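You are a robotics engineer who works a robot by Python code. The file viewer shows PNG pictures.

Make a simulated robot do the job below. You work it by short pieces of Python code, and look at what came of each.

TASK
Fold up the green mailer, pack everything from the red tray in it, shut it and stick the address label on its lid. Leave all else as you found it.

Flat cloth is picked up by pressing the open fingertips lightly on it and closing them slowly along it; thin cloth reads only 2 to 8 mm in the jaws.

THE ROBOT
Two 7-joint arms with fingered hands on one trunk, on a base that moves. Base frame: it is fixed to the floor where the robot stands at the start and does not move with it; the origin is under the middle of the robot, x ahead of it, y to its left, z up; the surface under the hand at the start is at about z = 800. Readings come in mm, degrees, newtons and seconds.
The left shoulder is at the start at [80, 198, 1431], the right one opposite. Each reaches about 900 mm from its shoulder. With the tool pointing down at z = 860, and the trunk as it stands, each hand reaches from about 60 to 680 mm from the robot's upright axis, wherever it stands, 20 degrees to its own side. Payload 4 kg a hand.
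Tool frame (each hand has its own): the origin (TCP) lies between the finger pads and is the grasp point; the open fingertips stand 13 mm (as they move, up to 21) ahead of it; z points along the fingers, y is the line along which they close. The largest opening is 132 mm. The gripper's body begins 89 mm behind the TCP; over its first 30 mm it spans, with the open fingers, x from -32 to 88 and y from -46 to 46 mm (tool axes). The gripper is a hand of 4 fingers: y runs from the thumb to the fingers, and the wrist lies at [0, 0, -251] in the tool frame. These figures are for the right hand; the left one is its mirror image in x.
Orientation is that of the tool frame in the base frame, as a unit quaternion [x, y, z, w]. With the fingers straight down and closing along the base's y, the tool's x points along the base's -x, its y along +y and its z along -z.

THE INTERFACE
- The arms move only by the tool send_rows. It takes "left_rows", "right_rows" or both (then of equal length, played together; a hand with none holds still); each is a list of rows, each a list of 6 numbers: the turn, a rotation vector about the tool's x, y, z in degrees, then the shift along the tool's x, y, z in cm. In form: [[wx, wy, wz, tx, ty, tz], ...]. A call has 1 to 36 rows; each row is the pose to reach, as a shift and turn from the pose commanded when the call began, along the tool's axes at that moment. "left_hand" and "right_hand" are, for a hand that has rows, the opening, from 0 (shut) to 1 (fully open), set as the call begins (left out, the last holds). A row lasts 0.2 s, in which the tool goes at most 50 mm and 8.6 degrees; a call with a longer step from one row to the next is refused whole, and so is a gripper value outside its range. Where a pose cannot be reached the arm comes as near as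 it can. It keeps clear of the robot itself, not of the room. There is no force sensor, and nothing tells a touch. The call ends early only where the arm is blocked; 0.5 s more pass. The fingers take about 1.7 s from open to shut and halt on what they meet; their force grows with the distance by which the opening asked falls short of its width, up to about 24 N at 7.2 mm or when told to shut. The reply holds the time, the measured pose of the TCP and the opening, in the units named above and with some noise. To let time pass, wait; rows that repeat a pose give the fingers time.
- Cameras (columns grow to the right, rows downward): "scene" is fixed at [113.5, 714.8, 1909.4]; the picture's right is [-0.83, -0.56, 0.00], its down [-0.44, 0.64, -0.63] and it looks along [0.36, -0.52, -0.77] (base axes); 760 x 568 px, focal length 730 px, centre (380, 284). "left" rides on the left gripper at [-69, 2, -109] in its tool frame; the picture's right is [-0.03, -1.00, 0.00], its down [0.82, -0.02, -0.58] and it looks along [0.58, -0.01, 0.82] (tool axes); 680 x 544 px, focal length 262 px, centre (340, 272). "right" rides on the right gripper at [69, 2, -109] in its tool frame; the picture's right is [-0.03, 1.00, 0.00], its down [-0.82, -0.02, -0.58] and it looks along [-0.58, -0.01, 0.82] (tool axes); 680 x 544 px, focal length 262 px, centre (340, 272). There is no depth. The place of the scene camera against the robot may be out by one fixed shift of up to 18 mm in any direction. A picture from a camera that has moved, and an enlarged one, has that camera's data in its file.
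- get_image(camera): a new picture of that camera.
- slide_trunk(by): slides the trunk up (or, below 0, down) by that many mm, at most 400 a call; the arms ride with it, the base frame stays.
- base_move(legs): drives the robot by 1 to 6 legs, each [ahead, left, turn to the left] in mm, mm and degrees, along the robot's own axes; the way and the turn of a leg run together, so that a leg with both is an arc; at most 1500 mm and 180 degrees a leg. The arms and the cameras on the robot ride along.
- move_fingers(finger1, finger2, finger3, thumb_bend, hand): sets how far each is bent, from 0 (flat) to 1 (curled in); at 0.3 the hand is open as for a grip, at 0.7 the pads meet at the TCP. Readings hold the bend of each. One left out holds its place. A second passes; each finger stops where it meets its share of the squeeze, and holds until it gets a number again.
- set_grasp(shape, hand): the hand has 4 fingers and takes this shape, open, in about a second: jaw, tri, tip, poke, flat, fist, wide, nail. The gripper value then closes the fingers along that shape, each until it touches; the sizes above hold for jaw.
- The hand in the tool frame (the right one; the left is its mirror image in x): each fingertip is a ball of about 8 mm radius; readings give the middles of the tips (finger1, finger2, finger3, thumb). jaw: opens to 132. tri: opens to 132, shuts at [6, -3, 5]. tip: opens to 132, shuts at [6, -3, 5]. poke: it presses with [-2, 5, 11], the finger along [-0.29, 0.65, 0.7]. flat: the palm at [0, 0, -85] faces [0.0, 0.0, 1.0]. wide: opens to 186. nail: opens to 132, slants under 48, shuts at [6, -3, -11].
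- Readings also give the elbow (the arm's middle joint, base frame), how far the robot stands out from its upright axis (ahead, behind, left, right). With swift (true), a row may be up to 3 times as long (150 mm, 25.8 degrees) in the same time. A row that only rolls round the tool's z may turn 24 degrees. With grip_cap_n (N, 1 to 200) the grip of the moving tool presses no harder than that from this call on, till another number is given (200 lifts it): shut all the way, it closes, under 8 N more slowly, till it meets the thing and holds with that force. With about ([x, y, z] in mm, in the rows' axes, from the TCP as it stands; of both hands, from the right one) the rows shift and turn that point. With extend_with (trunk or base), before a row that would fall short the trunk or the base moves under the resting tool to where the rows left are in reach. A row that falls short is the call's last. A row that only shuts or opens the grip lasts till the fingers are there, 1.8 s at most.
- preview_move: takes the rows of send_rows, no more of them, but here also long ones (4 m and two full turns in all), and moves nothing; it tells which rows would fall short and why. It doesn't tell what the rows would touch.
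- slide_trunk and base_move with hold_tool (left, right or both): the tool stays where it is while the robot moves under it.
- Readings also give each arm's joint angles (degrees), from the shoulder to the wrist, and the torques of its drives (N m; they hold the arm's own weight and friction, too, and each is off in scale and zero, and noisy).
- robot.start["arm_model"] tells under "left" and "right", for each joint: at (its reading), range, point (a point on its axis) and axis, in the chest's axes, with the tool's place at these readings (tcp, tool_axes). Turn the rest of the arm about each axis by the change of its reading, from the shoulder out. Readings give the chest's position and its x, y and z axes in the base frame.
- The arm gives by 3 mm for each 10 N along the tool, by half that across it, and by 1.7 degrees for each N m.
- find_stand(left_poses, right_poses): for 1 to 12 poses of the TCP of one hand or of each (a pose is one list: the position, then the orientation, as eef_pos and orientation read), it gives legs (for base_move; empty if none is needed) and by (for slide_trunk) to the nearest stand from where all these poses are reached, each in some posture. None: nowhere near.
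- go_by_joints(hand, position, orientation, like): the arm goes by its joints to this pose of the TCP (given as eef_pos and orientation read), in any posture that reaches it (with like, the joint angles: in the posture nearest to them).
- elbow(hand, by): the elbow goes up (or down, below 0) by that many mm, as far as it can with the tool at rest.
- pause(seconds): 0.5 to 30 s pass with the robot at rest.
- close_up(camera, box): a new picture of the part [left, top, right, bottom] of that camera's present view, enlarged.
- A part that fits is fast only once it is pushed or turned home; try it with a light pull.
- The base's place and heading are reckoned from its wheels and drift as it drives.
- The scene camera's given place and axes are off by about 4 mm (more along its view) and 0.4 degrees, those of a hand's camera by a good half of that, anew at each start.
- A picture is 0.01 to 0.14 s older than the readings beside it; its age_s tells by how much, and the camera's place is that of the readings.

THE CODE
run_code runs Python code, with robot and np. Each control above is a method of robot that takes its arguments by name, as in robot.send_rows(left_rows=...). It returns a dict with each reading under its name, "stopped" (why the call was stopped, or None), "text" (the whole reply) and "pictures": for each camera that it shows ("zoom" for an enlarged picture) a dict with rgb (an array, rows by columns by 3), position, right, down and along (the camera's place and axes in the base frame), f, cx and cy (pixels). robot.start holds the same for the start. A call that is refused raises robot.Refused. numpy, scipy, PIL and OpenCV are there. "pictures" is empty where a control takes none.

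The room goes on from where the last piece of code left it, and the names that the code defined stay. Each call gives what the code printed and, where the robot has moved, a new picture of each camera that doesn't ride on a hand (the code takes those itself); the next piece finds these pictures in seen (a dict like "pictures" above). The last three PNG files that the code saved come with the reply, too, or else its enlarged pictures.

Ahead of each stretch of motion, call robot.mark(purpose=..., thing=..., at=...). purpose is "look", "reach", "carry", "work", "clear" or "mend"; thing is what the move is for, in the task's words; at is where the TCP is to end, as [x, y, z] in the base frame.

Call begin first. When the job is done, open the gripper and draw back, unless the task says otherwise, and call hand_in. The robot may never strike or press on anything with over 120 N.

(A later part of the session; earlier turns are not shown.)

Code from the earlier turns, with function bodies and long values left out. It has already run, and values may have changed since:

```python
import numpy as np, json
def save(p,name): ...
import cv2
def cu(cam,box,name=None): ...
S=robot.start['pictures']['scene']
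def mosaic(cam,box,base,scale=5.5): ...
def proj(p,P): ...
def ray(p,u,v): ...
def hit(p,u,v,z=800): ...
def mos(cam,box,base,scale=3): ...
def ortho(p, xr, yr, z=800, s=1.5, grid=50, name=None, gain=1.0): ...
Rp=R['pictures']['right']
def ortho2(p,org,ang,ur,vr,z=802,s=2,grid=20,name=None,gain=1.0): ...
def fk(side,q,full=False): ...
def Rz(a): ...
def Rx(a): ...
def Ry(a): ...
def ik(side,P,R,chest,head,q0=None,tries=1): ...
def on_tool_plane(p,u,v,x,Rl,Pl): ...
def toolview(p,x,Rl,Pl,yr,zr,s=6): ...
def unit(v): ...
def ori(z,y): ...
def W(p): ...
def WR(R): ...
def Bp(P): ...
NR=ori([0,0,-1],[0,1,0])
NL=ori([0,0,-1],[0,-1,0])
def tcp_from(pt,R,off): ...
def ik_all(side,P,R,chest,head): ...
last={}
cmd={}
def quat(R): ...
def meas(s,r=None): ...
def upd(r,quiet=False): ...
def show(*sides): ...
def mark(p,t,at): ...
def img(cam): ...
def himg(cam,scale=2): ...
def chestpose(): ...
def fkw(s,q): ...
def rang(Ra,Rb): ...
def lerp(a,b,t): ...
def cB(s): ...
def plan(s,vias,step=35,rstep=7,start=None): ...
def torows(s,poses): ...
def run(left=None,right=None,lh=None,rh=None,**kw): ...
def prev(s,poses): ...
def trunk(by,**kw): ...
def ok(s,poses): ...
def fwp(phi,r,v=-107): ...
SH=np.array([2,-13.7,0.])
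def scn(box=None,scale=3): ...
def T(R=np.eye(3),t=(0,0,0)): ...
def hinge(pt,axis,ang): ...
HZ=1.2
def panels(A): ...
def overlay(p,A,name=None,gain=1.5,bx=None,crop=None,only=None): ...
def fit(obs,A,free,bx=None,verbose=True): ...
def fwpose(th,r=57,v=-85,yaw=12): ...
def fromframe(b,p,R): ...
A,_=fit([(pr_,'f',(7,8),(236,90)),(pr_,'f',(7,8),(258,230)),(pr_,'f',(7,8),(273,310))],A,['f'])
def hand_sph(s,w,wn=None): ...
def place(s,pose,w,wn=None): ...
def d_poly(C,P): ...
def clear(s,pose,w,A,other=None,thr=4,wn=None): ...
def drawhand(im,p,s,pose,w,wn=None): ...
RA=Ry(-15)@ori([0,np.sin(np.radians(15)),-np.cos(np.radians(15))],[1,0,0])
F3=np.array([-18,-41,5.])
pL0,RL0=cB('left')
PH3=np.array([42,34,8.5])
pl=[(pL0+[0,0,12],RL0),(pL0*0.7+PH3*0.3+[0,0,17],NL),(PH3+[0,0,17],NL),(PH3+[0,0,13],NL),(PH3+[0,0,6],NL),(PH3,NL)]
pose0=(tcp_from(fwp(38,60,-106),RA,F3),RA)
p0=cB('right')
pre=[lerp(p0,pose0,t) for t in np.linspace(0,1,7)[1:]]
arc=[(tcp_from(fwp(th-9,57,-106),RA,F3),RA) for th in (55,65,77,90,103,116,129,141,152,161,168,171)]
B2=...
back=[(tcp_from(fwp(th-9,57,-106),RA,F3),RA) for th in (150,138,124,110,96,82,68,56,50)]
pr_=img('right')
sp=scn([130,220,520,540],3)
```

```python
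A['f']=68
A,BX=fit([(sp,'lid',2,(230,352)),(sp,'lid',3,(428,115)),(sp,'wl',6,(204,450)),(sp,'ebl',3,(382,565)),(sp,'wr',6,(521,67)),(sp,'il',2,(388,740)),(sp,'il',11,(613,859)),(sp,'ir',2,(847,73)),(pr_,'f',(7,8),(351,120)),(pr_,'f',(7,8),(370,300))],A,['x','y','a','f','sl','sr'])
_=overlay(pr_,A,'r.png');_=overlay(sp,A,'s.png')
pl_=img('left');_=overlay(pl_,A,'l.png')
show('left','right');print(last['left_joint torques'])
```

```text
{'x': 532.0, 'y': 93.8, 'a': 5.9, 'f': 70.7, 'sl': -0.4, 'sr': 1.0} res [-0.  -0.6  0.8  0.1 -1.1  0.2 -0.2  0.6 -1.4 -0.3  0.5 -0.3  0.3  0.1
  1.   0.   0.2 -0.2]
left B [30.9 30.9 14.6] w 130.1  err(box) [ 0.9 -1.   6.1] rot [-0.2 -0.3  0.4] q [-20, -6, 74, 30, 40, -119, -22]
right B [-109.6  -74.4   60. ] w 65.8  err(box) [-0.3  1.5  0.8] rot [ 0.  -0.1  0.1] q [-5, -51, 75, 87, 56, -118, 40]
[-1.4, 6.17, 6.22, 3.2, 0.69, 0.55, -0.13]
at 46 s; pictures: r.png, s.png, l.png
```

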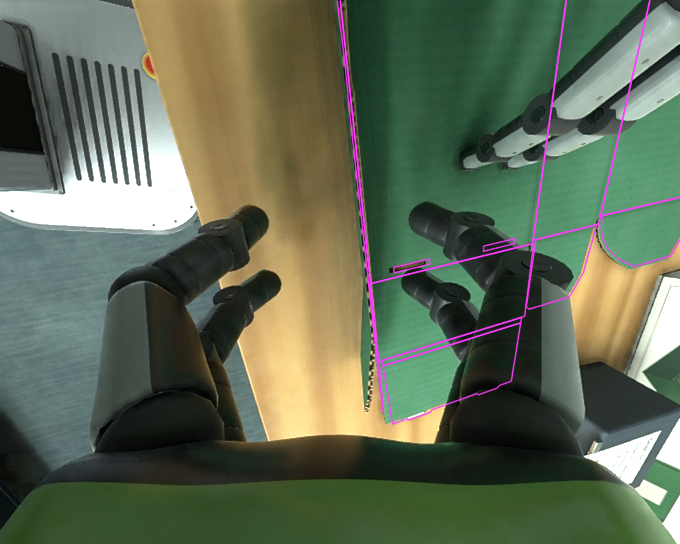

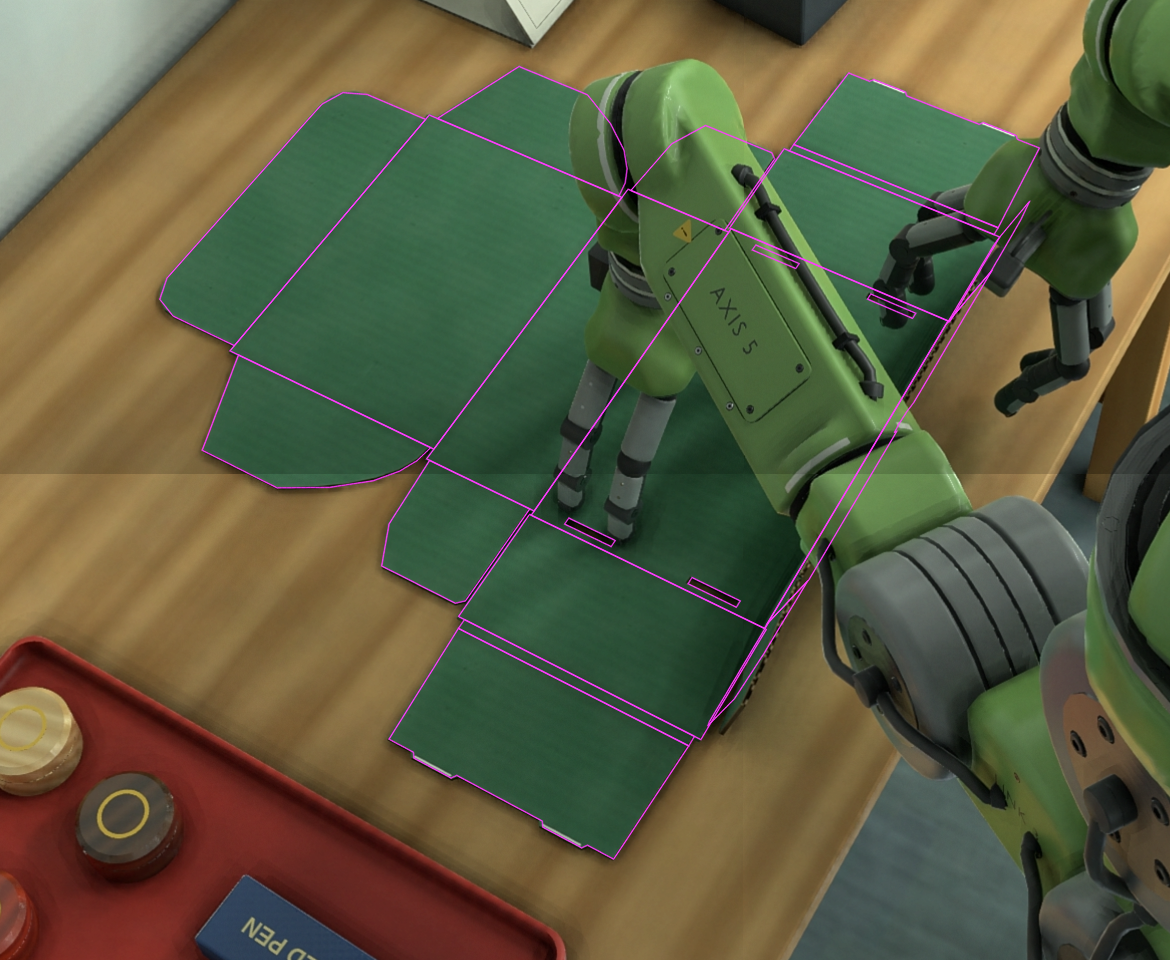

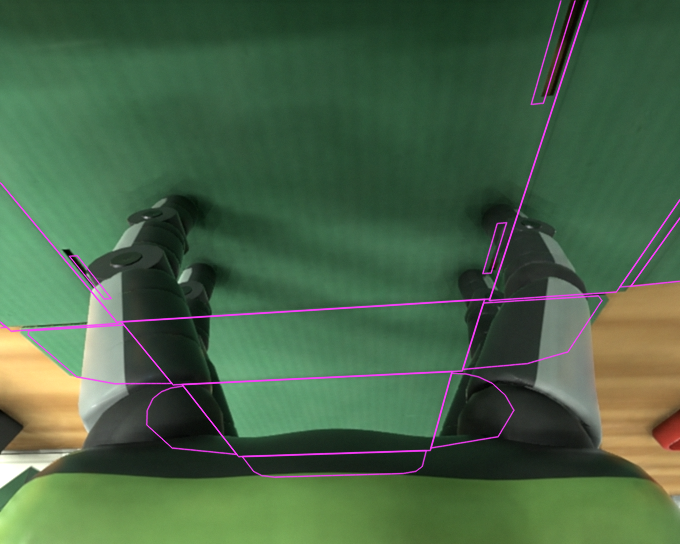

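```python
A.update(sl=0,sr=0,efl=-10,efr=-10)
BN=dict(c=np.array([492,95,800.]),a=-5.0)
def between(t): return dict(c=BX['c']+(BN['c']-BX['c'])*t,a=BX['a']+(BN['a']-BX['a'])*t)
pL0,RL0=cB('left');print(pL0)
tipL=np.array([-18,0,5.]);piv=pL0+RL0@tipL
def lhold(t,dz):
    R=Ry(-10*t)@RL0;return (piv+[0,0,dz]-R@tipL,R)
ts=[0,0,0.06,0.2,0.4,0.6,0.8,0.94,1,1]
dz=[2,3.5,3.5,3.5,3.5,3.5,3.5,3.5,3.5,0]
pl=[fromframe(between(t),*lhold(t,d)) for t,d in zip(ts,dz)]
RS=Rx(45)@NR
F3=np.array([-18,-38,5.]);TH=np.array([18,-38,5.])
p0,R0=cB('right')
hov=fromframe(BN,tcp_from([-112,-168,95],RS,F3),RS)
pr=plan('right',[(p0+[0,-15,50],R0),hov],step=30,rstep=8)
print(len(pr),ok('right',pr),ok('left',pl))
for i,p in enumerate(pr): print(clear('right',p,66,A,('left',pl[min(i,9)],132)))
```

```text
[29.9989549  31.92049414  8.5       ]
13 right hand would fall short: row 10, 11, 12, 13 (row 10: the arm would meet the robot's body; short by 11.0 mm and 10.0 degrees; the last pose is in reach with the trunk  every row is in reach
[]
[]
[]
[]
[]
[]
[]
[]
[]
[]
[]
[]
[]
at 46 s; pictures: scene
```

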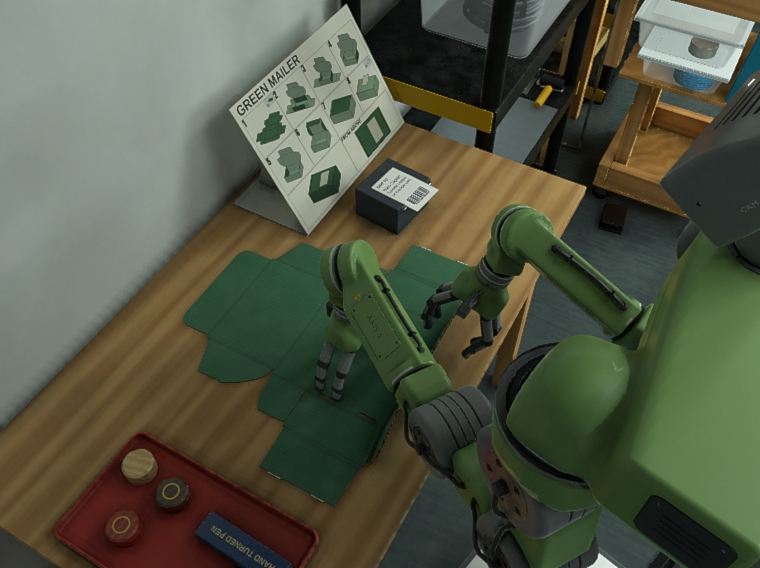

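```python
def earpt(which,th,eps,a,r,off=9.2):
    fb=-1 if which[1]=='f' else 1; s=-1 if which[2]=='r' else 1
    t=np.radians(th);e=np.radians(eps)
    er=np.array([fb*np.cos(t),0,np.sin(t)]);n=np.array([-fb*np.sin(t),0,np.cos(t)]);ev=np.array([0,s,0.])
    d=np.cos(e)*ev+np.sin(e)*n;m=-np.sin(e)*ev+np.cos(e)*n
    return np.array([fb*77.3,s*118.3,HZ])+r*er+a*d-off*m
RE=Rz(-35)@Rx(32)@NR
TH=np.array([18,-41,5.])
eps=[-18,0,20,40,60,80,95,108,120]
ps=[(tcp_from(earpt('efr',72,e,50,40),RE,TH),RE) for e in eps]
p0,R0=cB('right')
appr=plan('right',[(p0+[-3,-35,18],lerp((p0,R0),(p0,RE),0.5)[1]),(ps[0][0]+[-8,0,8],RE),ps[0]],step=22)
for p in appr: print(clear('right',p,66,A))
for e,p in zip(eps,ps): print(e,p[0].round(),clear('right',p,66,dict(A,efr=e,f=72),('left',cB('left'),132)))
print(ok('right',appr+ps[1:]))
```

```text
[]
[]
[]
[]
[]
[]
[]
['f3tip-efr -6']
['f32-efr -5']
[]
-18 [ -80. -147.   58.] ['th1-efr 0']
0 [ -65. -152.   62.] ['thtip-efr 0']
20 [ -48. -152.   68.] ['thtip-efr 0']
40 [ -33. -147.   73.] ['thtip-efr 0']
60 [ -20. -135.   77.] ['thtip-efr 0']
80 [ -11. -120.   80.] ['thtip-efr 0']
95 [  -8. -107.   81.] ['thtip-efr 0']
108 [ -9. -96.  81.] ['thtip-efr 0']
120 [-11. -85.  80.] ['thtip-efr 0']
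every row is in reach
at 46 s; pictures: scene
```

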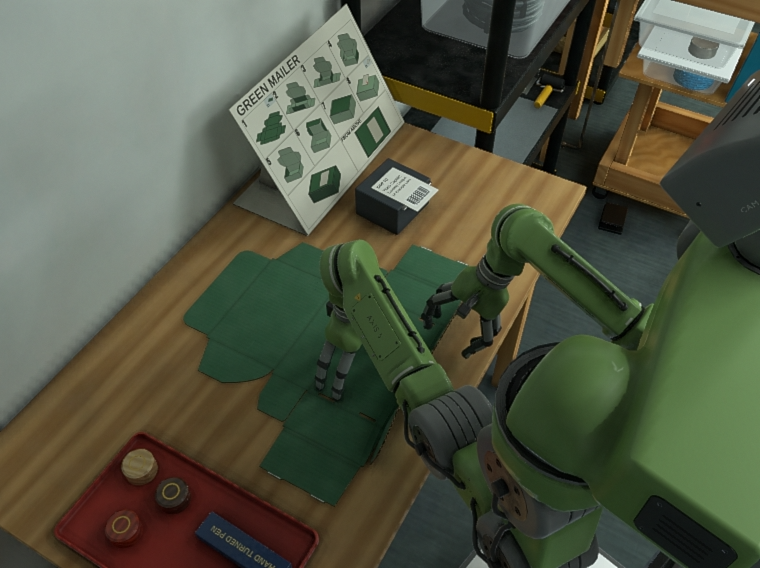

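```python
eps=[0,20,40,60,80,95,108,118,122]
ps=[(tcp_from(earpt('efr',72,e,50,40),RE,TH),RE) for e in eps]
st=(tcp_from(earpt('efr',70,-30,55,40),RE,TH)+[-6,-8,0],RE)
appr=plan('right',[(p0+[-5,-35,12],lerp((p0,R0),(p0,RE),0.5)[1]),st],step=22)
for p in appr: print(clear('right',p,66,A))
print(ok('right',appr+ps))
mark('work','green mailer front right ear',W(ps[-1][0]))
run(right=appr+[lerp(st,ps[0],0.5)]+ps)
print(last['right_fingertips'])
pr_=img('right');_=overlay(pr_,dict(A,efr=122),'r.png')
sp=scn([130,220,520,540],3);_=overlay(sp,dict(A,efr=122),'s.png')
```

```text
[]
[]
[]
[]
[]
[]
[]
['f1tip-f 4', 'f3tip-efr 1']
['f1tip-f 1', 'f3tip-efr -8']
every row is in reach
STOPPED: stopped in row 6 (right hand): the arm was blocked (arm near the robot's body); the commanded pose is now the measured one
right joints allow a turn about the tool's z of: [170.0, -210.0]
stopped in row 6 (right hand): the arm was blocked (arm near the robot's body); the commanded pose is now the measured one
right B [-113.1 -105.8   68.4] w 65.8  err(box) [0. 0. 0.] rot [0. 0. 0.] q [6, -49, 72, 89, 66, -123, 9]
[[17.9, 40.5, 4.9], [-18.0, 40.7, 5.5], [-18.9, -41.6, 4.6], [18.3, -41.2, 6.4]]
at 48 s; pictures: scene, r.png, s.png
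```

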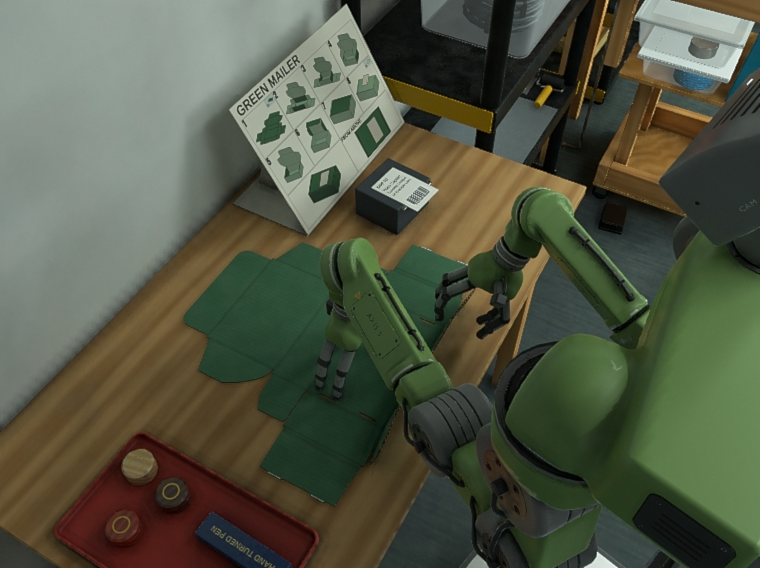

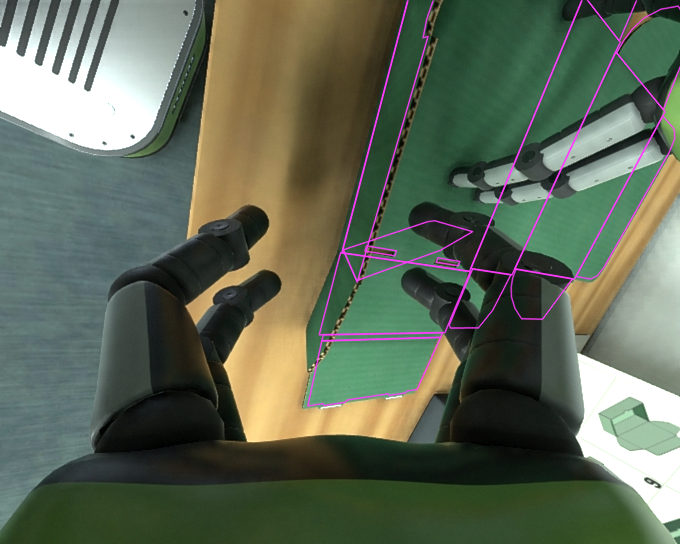

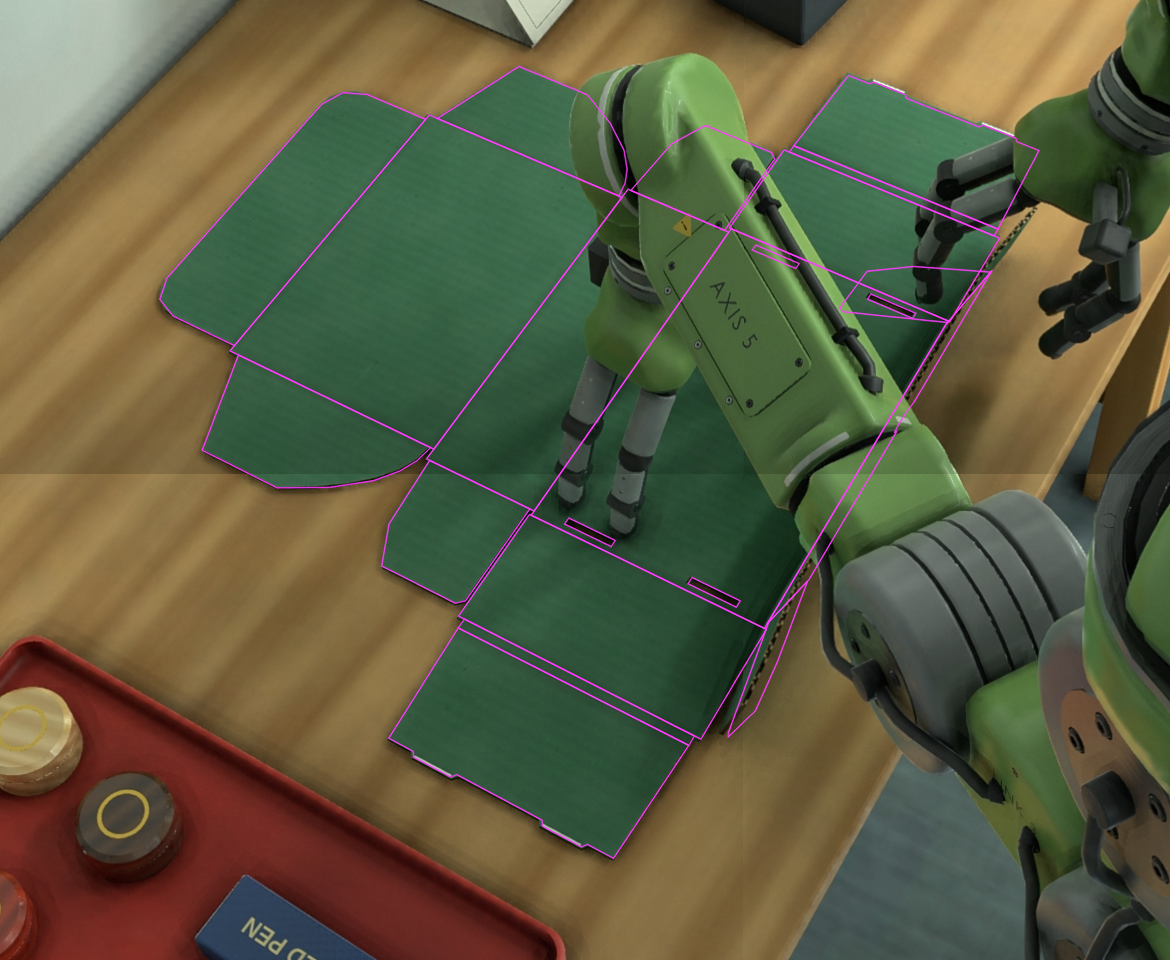

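```python
def qpath(s,poses):
    c,h=chestpose();q=np.array(last[s+'_joint angles']);out=[]
    for p,R in poses:
        e,q=ik(s,W(p),WR(R),c,h,q);out.append((round(e),q.round().astype(int).tolist()))
    return out
RE=Rz(-60)@Rx(12)@NR
eps=[-10,10,30,50,68,84,98,110,118,122]
ps=[(tcp_from(earpt('efr',74,e,48,42),RE,TH),RE) for e in eps]
st=(tcp_from(earpt('efr',72,-24,46,42),RE,TH)+[-6,0,0],RE)
appr=plan('right',[st],step=22)
for p,q in zip(appr,qpath('right',appr)): print(clear('right',p,66,dict(A,efr=-5,f=73)),q)
for e,p,q in zip(eps,ps,qpath('right',ps)): print(e,p[0].round(),clear('right',p,66,dict(A,efr=e,f=74),('left',cB('left'),132)),q)
print(ok('right',appr+ps))
```

```text
[] (0, [4, -44, 72, 84, 63, -126, 8])
[] (0, [2, -38, 71, 79, 60, -129, 7])
['f3tip-efr 1'] (0, [1, -33, 70, 75, 56, -130, 5])
-10 [ -63. -160.   50.] ['thtip-efr 0'] (0, [1, -28, 69, 72, 57, -131, 5])
10 [ -47. -163.   55.] ['thtip-efr 0'] (0, [1, -24, 68, 69, 57, -132, 5])
30 [ -31. -161.   59.] ['thtip-efr 0'] (0, [0, -21, 68, 66, 57, -132, 6])
50 [ -16. -152.   63.] ['thtip-efr 0'] (0, [-2, -18, 67, 63, 56, -131, 8])
68 [  -7. -141.   66.] ['thtip-efr 0'] (0, [-3, -16, 67, 62, 56, -131, 9])
84 [  -1. -129.   68.] ['thtip-efr 0'] (0, [-5, -15, 67, 61, 55, -131, 11])
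98 [   1. -117.   68.] ['thtip-efr 0'] (0, [-7, -15, 67, 61, 55, -130, 12])
110 [   0. -107.   68.] ['thtip-efr 0'] (0, [-8, -15, 67, 61, 54, -130, 13])
118 [  -1. -100.   68.] ['thtip-efr 0'] (0, [-9, -16, 68, 62, 54, -130, 14])
122 [ -2. -97.  68.] ['thtip-efr 0', 'HAND f1tip-f20 18'] (0, [-10, -16, 68, 62, 54, -130, 14])
every row is in reach
at 48 s; pictures: scene
```

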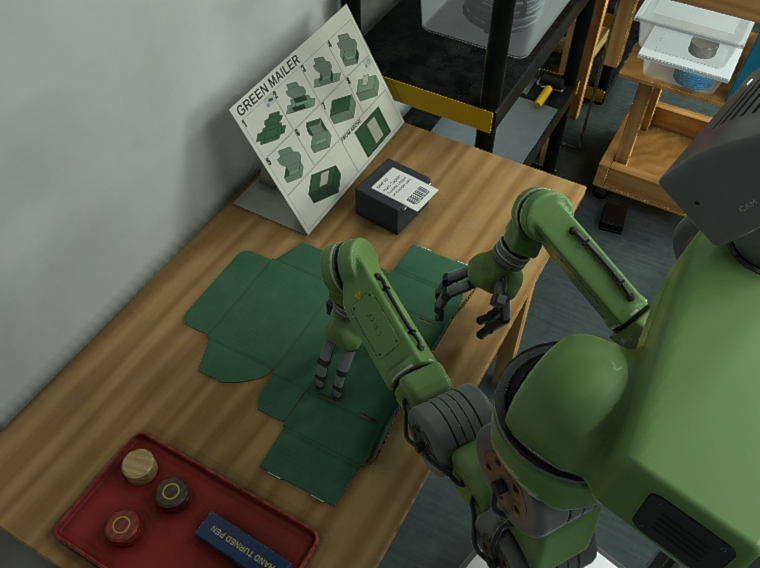

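```python
mark('work','green mailer front right ear',W(ps[-1][0]))
run(right=appr+ps)
print(last['right_fingertips'])
pr_=img('right');_=overlay(pr_,dict(A,efr=122),'r.png')
sp=scn([330,220,520,400],5);_=overlay(sp,dict(A,efr=122),'s.png')
```

```text
right joints allow a turn about the tool's z of: [160.0, -210.0]
right B [ -1.2 -96.6  69.8] w 64.7  err(box) [1.  0.1 2.2] rot [ 0.2  0.  -0.3] q [-10, -18, 71, 60, 53, -129, 14]
[[17.9, 40.5, 4.9], [-18.0, 40.7, 5.5], [-18.9, -41.6, 4.6], [18.4, -39.4, 5.1]]
at 51 s; pictures: scene, r.png, s.png
```

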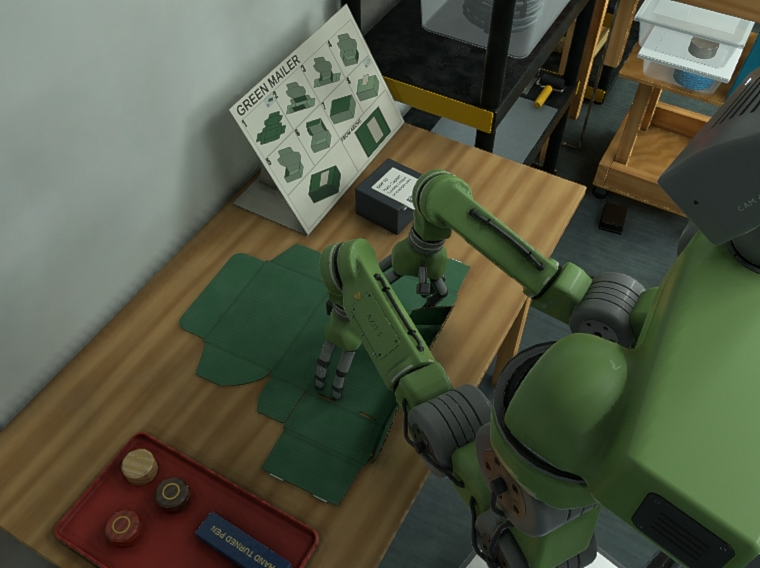

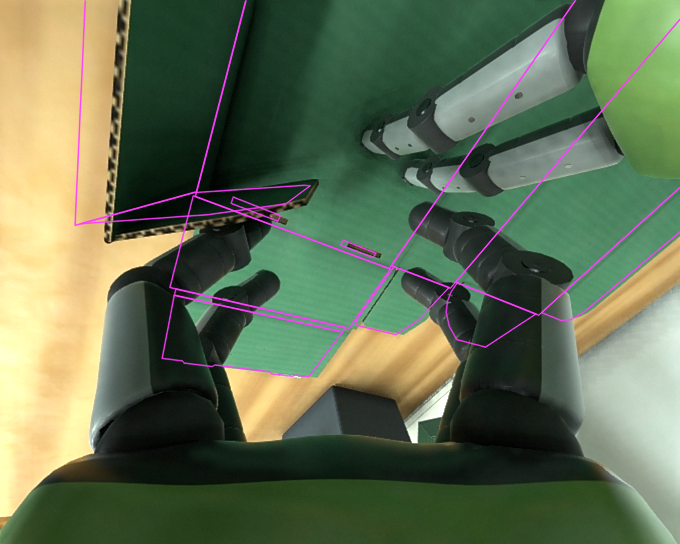

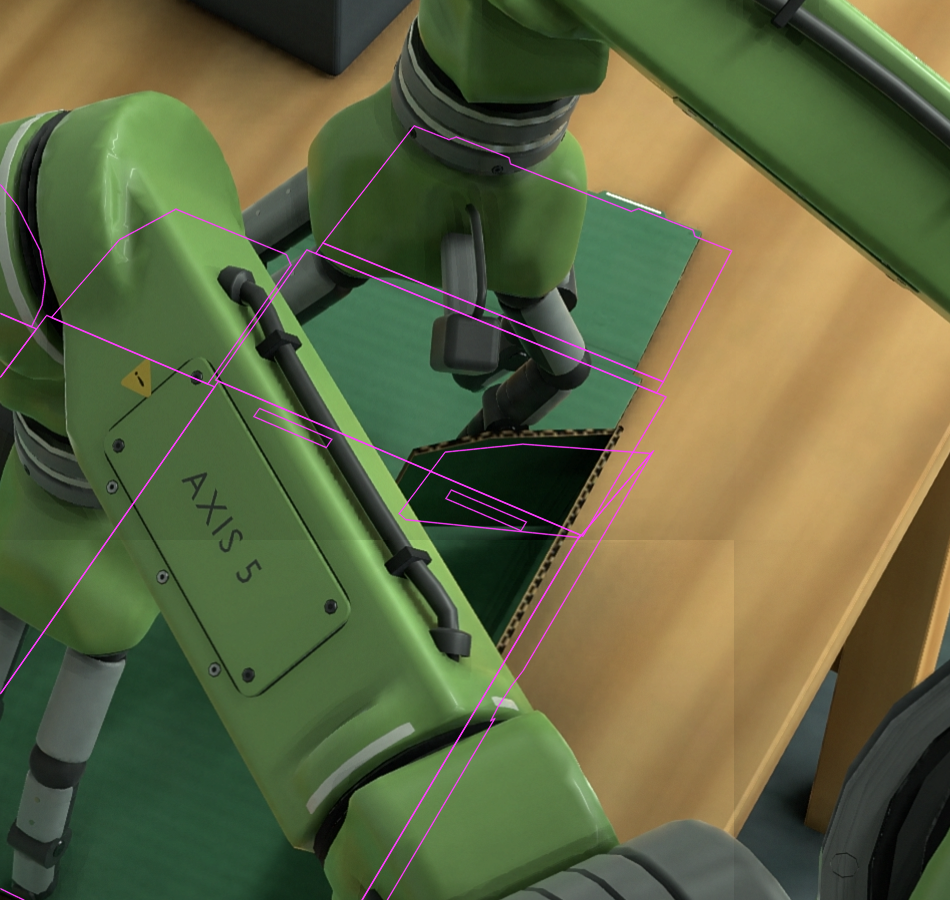

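```python
tq_load=np.array(last['right_joint torques']);print(tq_load,last['left_joint torques'])
sp=scn([130,220,520,540],3)
def autofit(p,A,free,names,bx=None,iters=(10,6,3),verbose=True,excl=None):
    """fit outline of flat green panels against non-green background by edge search"""
    bx=bx or BX;rgb=p['rgb'].astype(np.float32)
    g=cv2.GaussianBlur((rgb[...,1]-rgb[...,0])/(rgb[...,1]+rgb[...,0]+8),(0,0),1.0)
    from scipy.ndimage import map_coordinates as mc_
    for rad in iters:
        obs=[];P=panels(A)
        for n,edges in names.items():
            Q=bx['c']+P[n]@Rz(bx['a']).T;cen=proj(p,Q.mean(0))
            for i,j in edges:
                for t in np.linspace(0.15,0.85,5):
                    uv=proj(p,Q[i]*(1-t)+Q[j]*t);d=unit(proj(p,Q[j])-proj(p,Q[i]));nn=np.array([-d[1],d[0]])
                    if nn@(uv-cen)<0: nn=-nn
                    R_=rad*p['f']/np.linalg.norm(Q[i]-p['position'])
                    s=np.arange(-R_-4,R_+4,0.5);pts=uv+s[:,None]*nn-0.5
                    v=mc_(g,[pts[:,1],pts[:,0]],order=1,cval=0)
                    if v[:4].mean()<0.15 or v[-4:].mean()>-0.05: continue
                    k=np.argmax(v<0.06);obs.append((p,n,(i,j),tuple(uv+s[k]*nn)))
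        A,bx=fit(obs,A,free,bx,verbose=False)
    if verbose: print(len(obs),bx,{k:round(A[k],1) for k in free if k in A})
    return A,bx
FLAT={'tuck':[(1,2),(4,5),(7,0)],'wl':[(5,6),(6,7),(4,5)],'wr':[(5,6),(6,7)],'il':[(1,2),(11,0),(6,7)],'ir':[(1,2),(11,0),(6,7)],'ebl':[(2,3)]}
A,BX=autofit(sp,A,['x','y','a'],FLAT)
pL0,RL0=cB('left');piv=pL0+RL0@tipL
pl=[cB('left')]*3+[fromframe(between(t),*lhold(t,d)) for t,d in zip(ts,dz)]
p0,R0=cB('right')
back=[(p0+np.array(d),R0) for d in ([2,-14,0],[0,-36,2],[-2,-58,12],[0,-70,40])]
RS=Rx(45)@NR
F3=np.array([-18,-38,5.]);TH=np.array([18,-38,5.])
hov=fromframe(BN,tcp_from([135,-215,35],RS,F3),RS)
mid=lerp(back[-1],hov,0.5)
pr=back+plan('right',[(mid[0]+[0,-10,25],mid[1]),hov],step=30,rstep=8,start=back[-1])
print(len(pr),len(pl),ok('right',pr),ok('left',pl))
for i,(p,q) in enumerate(zip(pr,qpath('right',pr))): print(clear('right',p,66,dict(A,efr=58),('left',pl[min(i,12)],132)),q)
```

```text
[-0.09  9.46 12.08  6.48  0.44  0.27  0.13] [0.04, 10.28, 10.37, 6.21, -0.03, 0.08, 0.01]
65 {'c': array([536.9132016 ,  94.38352068, 800.        ]), 'a': np.float64(7.777481468526022)} {}
12 13 every row is in reach every row is in reach
['f31-efr -9'] (0, [-8, -17, 70, 59, 54, -129, 12])
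['th1-efr -9'] (0, [-5, -16, 70, 59, 55, -130, 9])
['thtip-efr 1'] (0, [-2, -16, 71, 58, 57, -132, 8])
[] (0, [0, -14, 76, 55, 61, -137, 11])
[] (0, [4, -12, 74, 54, 66, -136, 3])
[] (0, [7, -10, 72, 53, 71, -136, -5])
[] (0, [10, -6, 69, 50, 77, -137, -12])
[] (0, [13, -2, 66, 47, 83, -138, -18])
[] (0, [15, 2, 61, 44, 87, -138, -26])
[] (0, [16, 8, 55, 40, 90, -138, -34])
[] (0, [17, 14, 48, 36, 94, -138, -42])
[] (0, [18, 22, 40, 31, 96, -138, -51])
at 51 s; pictures: scene, 240_zoom.png, 241_zoom.png, 242_zoom.png
```

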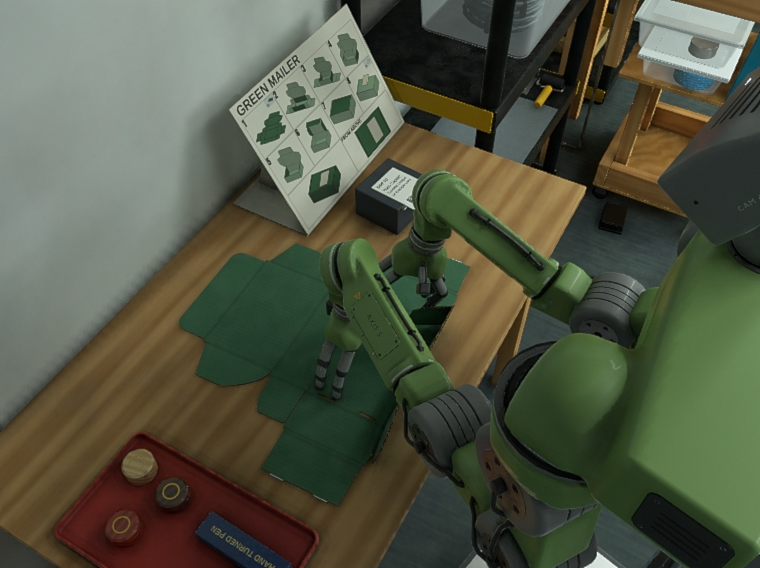

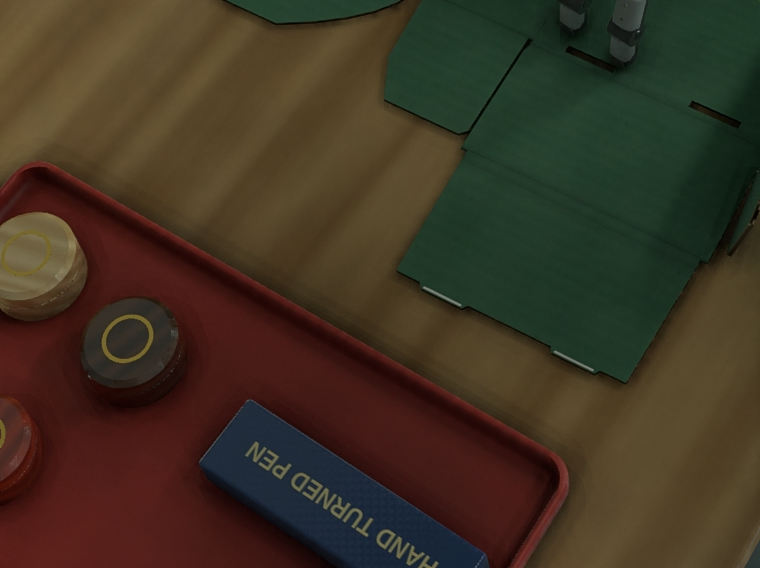

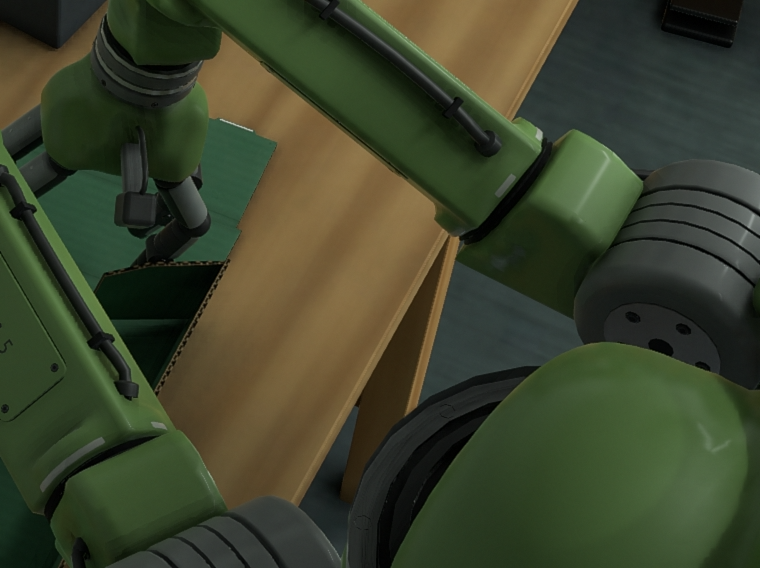

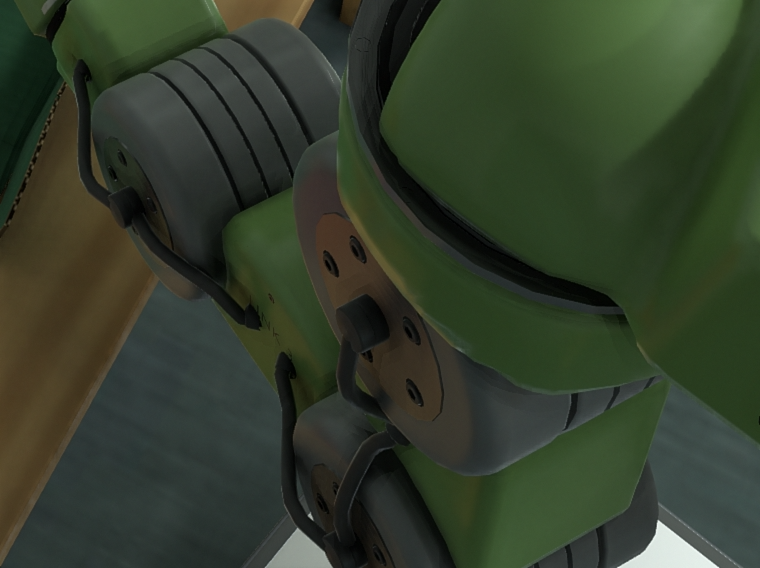

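```python
show('left')
cmd['left']=(meas('left')[0],cmd['left'][1])
pL0,RL0=cB('left');piv=pL0+RL0@tipL;print(pL0)
dz=[-2,-3,-3,-3,-3,-3,-3,-3,-4,-7]
pl=[cB('left')]*3+[fromframe(between(t),*lhold(t,d)) for t,d in zip(ts,dz)]
mark('reach','green mailer back right ear',W(pr[-1][0]))
run(left=pl,right=pr,rh=60/132)
print(last['right_joint torques'],last['left_joint torques'])
BX=dict(BN)
sp=scn([130,220,520,540],3)
A['efr']=58
A,BX=autofit(sp,A,['x','y','a'],FLAT,iters=(20,10,5,3))
_=overlay(sp,A,'s.png');pr_=img('right');_=overlay(pr_,A,'r.png')
```

```text
left B [27.9 29.9 14.3] w 131.2  err(box) [ 1.8 -1.1  5.8] rot [ 0.  -0.5  0.4] q [-20, -6, 74, 29, 40, -119, -21]
[27.89195023 29.91717335 14.3       ]
left joints allow a turn about the tool's z of: [140.0, -210.0]
right joints allow a turn about the tool's z of: [240.0, -140.0]
left B [-10.3  28.   17.1] w 131.4  err(box) [ 1.4 -2.   6.8] rot [-1.3 -0.   1.1] q [-26, -26, 80, 48, 33, -112, -32]
right B [  27.3 -205.8   66.3] w 59.5  err(box) [-0.   0.3  0.9] rot [0.2 0.  0.1] q [18, 22, 42, 30, 96, -138, -51]
[-0.22, 15.79, 12.6, 6.89, 0.76, 0.39, 0.07] [-0.66, 1.99, 3.96, 1.45, -0.27, -1.12, -0.25]
14 {'c': array([478.3997731 ,  93.26557186, 800.        ]), 'a': np.float64(-6.501354404071672)} {}
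at 55 s; pictures: scene, s.png, r.png
```

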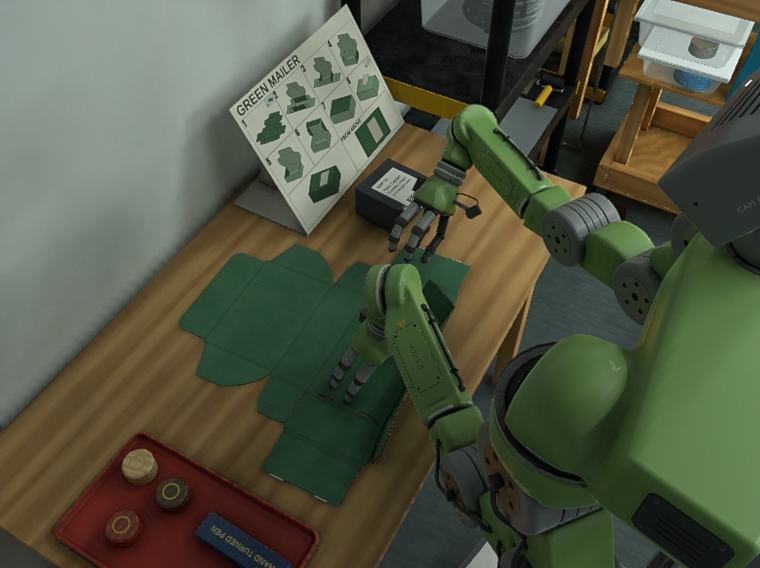

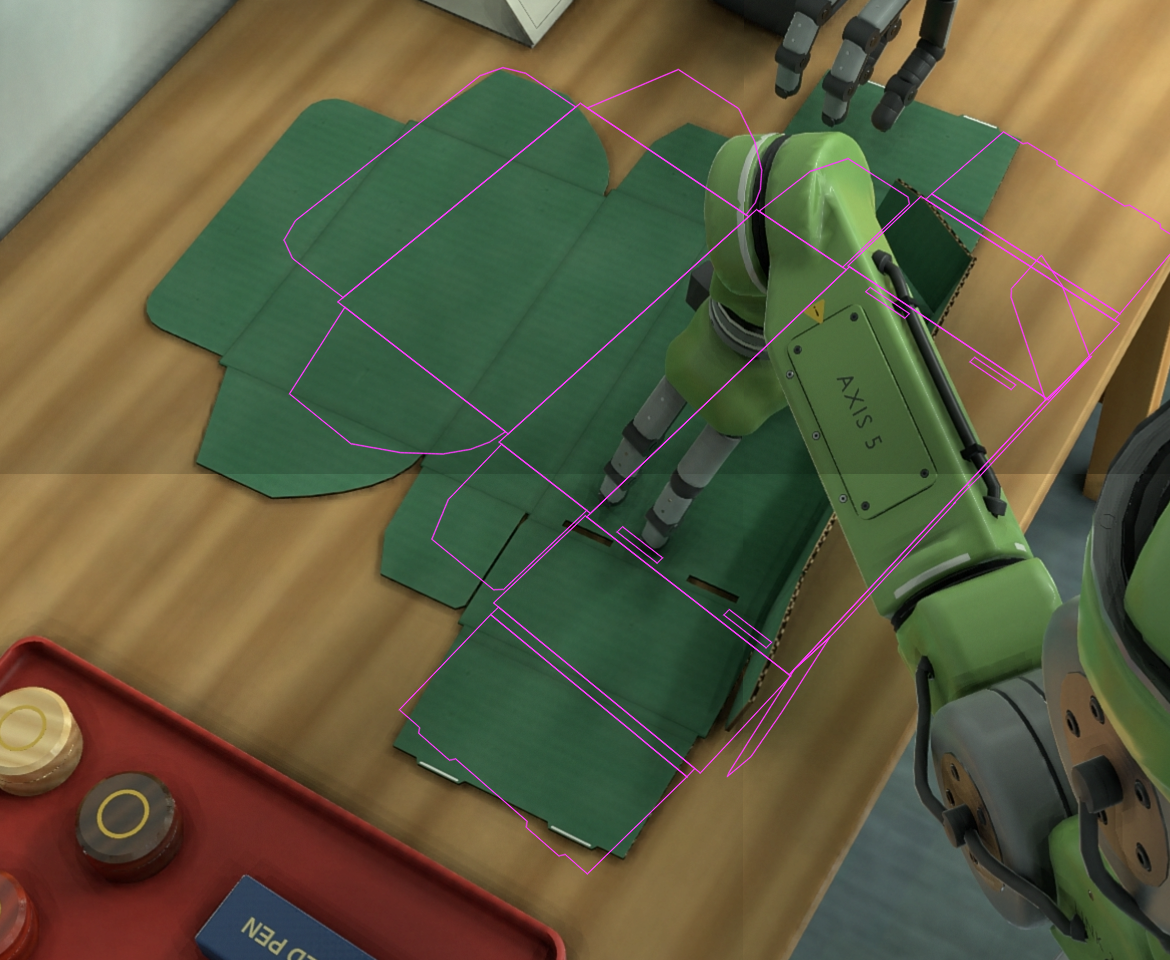

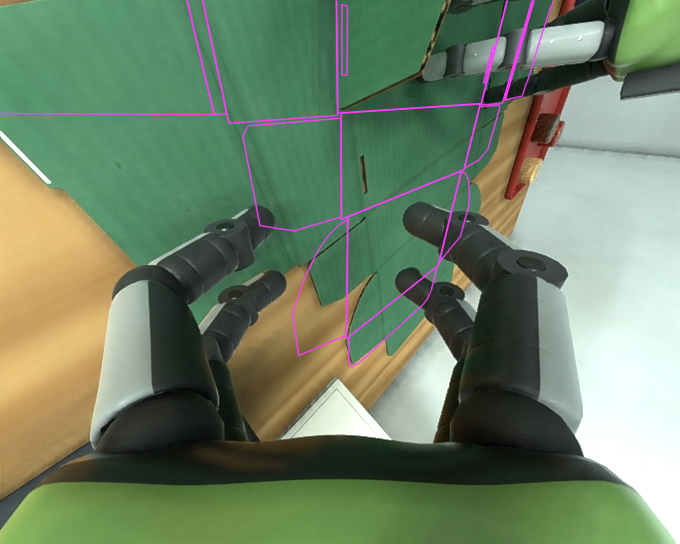

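```python
BX=dict(c=np.array([536.9,94.4,800.]),a=7.8)
A,BX=autofit(sp,A,['x','y','a'],FLAT)
A,_=fit([(sp,'efr',3,(899,179)),(sp,'f',8,(975,258))],A,['f','efr'])
_=overlay(pr_,A,'r.png')
show('left','right')
RS=Rz(-25)@Rx(42)@NR
def scoop(tip): return (tcp_from(tip,RS,TH),RS)
u0=120
ap=plan('right',[scoop([u0-12,-222,38]),scoop([u0,-208,18])+(15,)],step=25)
print(ok('right',ap+[scoop([u0,-208,7.5]),scoop([u0,-191,7.5]),scoop([u0,-170,60])]))
for p,q in zip(ap,qpath('right',ap)): print(clear('right',p,60,A,('left',cB('left'),132)),q)
C,r_,l_=place('right',scoop([u0,-208,7.5]),60);Cw=BX['c']+C@Rz(BX['a']).T
def dbox(Cw,r,lo,hi): return np.linalg.norm(np.maximum(np.maximum(np.array(lo)-Cw,Cw-np.array(hi)),0),axis=1)-r
# dispenser / label by triangulation
def tri(obs):
    M=np.zeros((3,3));b_=np.zeros(3)
    for p,uv in obs:
        d=ray(p,*uv);Q=np.eye(3)-np.outer(d,d);M+=Q;b_+=Q@p['position']
    X=np.linalg.solve(M,b_);return X,[round(float(np.linalg.norm(np.cross(X-p['position'],ray(p,*uv)))),1) for p,uv in obs]
def raypt(p,P): return tuple(proj(p,P))
S1=dict(S,position=S['position']+SH)
sc=lambda u,v:raypt(S,[950-v/1.3,700-u/1.3,800])
rc=lambda u,v:raypt(Rp,[950-v/1.6,300-u/1.6,800])
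LAB=[tri([(S1,sc(*a_)),(Rp,rc(*b_))]) for a_,b_ in [((1242,198),(784,125)),((1350,201),(941,132)),((1343,362),(930,371)),((1236,359),(775,364))]]
for x in LAB: print(x[0].round(1),x[1])
d=dbox(Cw,r_,[665,-302,800],[795,-178,882]);print('dispenser',d.min(),l_[d.argmin()])
```

```text
71 {'c': array([536.96089528,  94.22692833, 800.        ]), 'a': np.float64(7.794616956074942)} {}
{'f': 73.4, 'efr': 61.1} res [-0.3 -0.6  0.4 -0.2]
left B [-10.3  28.1  17.1] w 131.4  err(box) [ 1.4 -2.   6.8] rot [-1.3 -0.   1.1] q [-26, -26, 80, 48, 33, -112, -32]
right B [  27.2 -205.6   66.3] w 59.5  err(box) [-0.   0.3  0.9] rot [0.2 0.  0.1] q [18, 22, 42, 30, 96, -138, -51]
every row is in reach
[] (0, [17, 26, 37, 30, 92, -132, -52])
[] (0, [16, 30, 33, 30, 88, -127, -54])
[] (0, [15, 35, 28, 29, 85, -122, -55])
[] (0, [13, 40, 23, 27, 81, -117, -56])
[] (0, [12, 45, 18, 25, 78, -111, -58])
[] (0, [11, 48, 14, 24, 76, -108, -60])
[] (0, [11, 51, 10, 23, 75, -105, -63])
[ 753.4 -203.7  873.9] [0.7, 0.7]
[ 751.3 -281.3  873.4] [1.0, 1.0]
[ 635.3 -276.2  872.7] [1.8, 1.8]
[ 637.5 -199.3  873.4] [1.4, 1.4]
dispenser -2.506437087380016 body
at 55 s; pictures: scene, r.png
```

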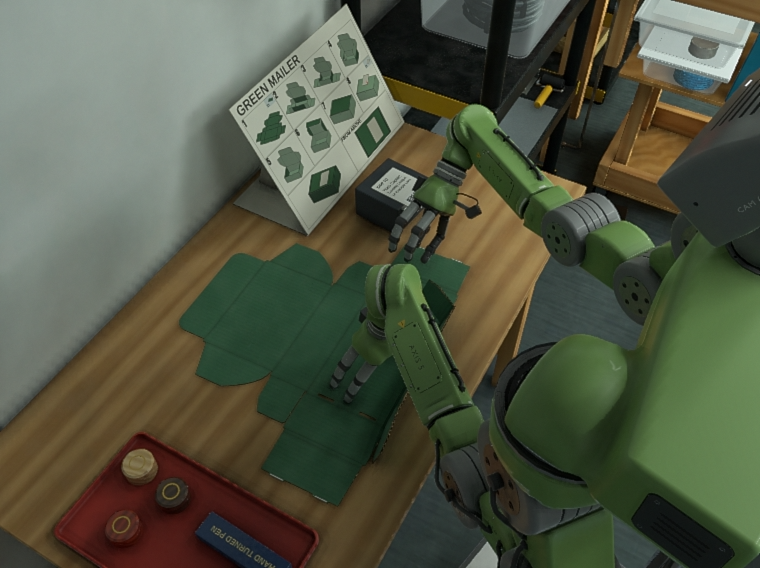

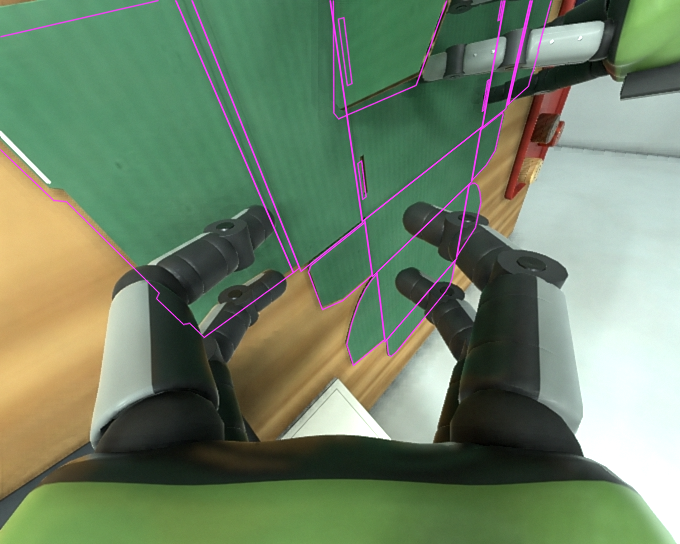

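```python
def envclear(s,pose,w):
    C,r_,l_=place(s,pose,w);Cw=BX['c']+C@Rz(BX['a']).T;o={}
    for nm,lo,hi in(('disp',[665,-302,800],[795,-178,873]),('label',[634,-281,870],[755,-197,875])):
        d=dbox(Cw,r_,lo,hi);o[nm]=(round(d.min()),str(l_[d.argmin()]))
    return o
RS=Rz(-30)@Rx(38)@NR
WS=46;TH=np.array([18,-(8+WS/2),5.])
u0=116
ap=plan('right',[scoop([u0-12,-218,38]),scoop([u0,-205,16])+(15,)],step=25)
print([envclear('right',p,WS) for p in ap[-2:]+[scoop([u0,-205,7.5])]])
print(ok('right',ap+[scoop([u0,-205,7.5]),scoop([u0,-191,7.5]),scoop([u0,-170,60])]),qpath('right',ap)[-1])
mark('reach','green mailer back right ear',W(ap[-1][0]))
run(right=ap,rh=WS/132)
pr_=img('right');z=mos('right',[200,170,400,330],pr_,4.5);_=overlay(z,A,'r.png',gain=1.2)
print(last['right_fingertips'])
```

```text
[{'disp': (7, 'f30'), 'label': (25, 'f30')}, {'disp': (11, 'f30'), 'label': (23, 'body')}, {'disp': (6, 'body'), 'label': (18, 'body')}]
every row is in reach (0, [10, 40, 20, 28, 71, -105, -55])
right joints allow a turn about the tool's z of: [230.0, -120.0]
right B [ 142.5 -194.3   40.8] w 45.9  err(box) [0.2 1.2 1.8] rot [ 0.2 -0.1  0.1] q [10, 40, 20, 28, 71, -105, -55]
[[18.3, 31.8, 5.2], [-18.0, 31.1, 5.6], [-18.0, -31.3, 4.0], [18.3, -31.1, 5.5]]
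at 56 s; pictures: scene, r.png
```

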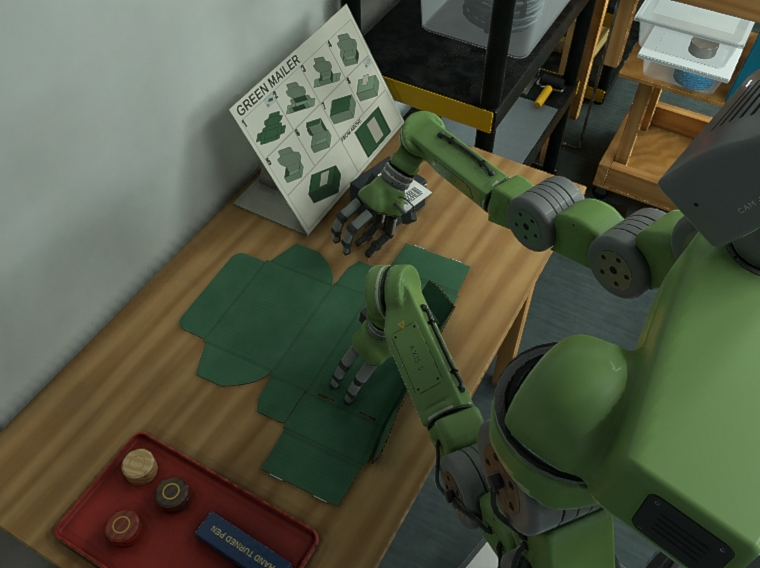

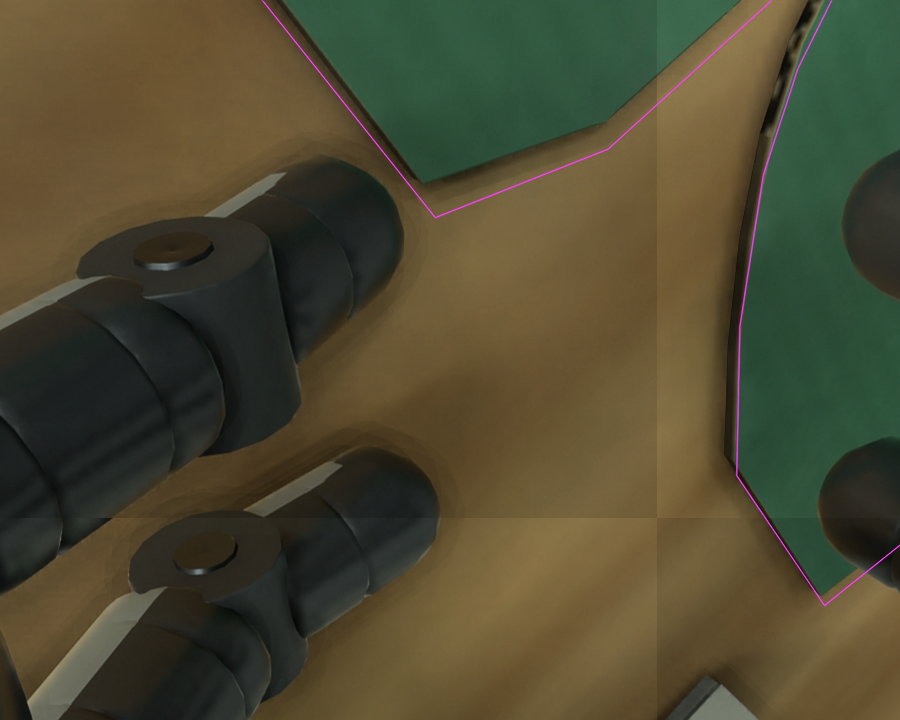

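```python
def sync(s,g=1.0):
    P,R=meas(s);cmd[s]=lerp(cmd[s],(P,R),g)
sync('right',0.8)
u0=112
def nailarc(e,rad): return np.array([u0,-118.3-rad*np.cos(np.radians(e))-3.6,9.4+rad*np.sin(np.radians(e))])
pts=[[u0,-203,11],[u0,-200,7.8],[u0,-196,7.6],[u0,-192.5,7.6],[u0,-190.5,7.8]]+[nailarc(e,68.5) for e in (1,4,9,16,24,33,42,50)]
pr=[scoop(p) for p in pts]
mark('work','green mailer back right ear',W(pr[-1][0]))
run(right=pr)
print(last['right_fingertips'])
pr_=img('right');z=mos('right',[200,100,480,330],pr_,3);_=overlay(z,dict(A,ebr=50),'r.png',gain=1.2)
```

```text
right joints allow a turn about the tool's z of: [220.0, -130.0]
right B [ 137.1 -158.6   86.9] w 43.3  err(box) [-1.2 -2.1  2. ] rot [-0.3 -0.   0.2] q [6, 30, 35, 34, 75, -113, -42]
[[18.3, 31.8, 5.2], [-18.0, 31.1, 5.6], [-18.0, -31.3, 4.0], [19.3, -26.8, 4.3]]
at 60 s; pictures: scene, r.png
```

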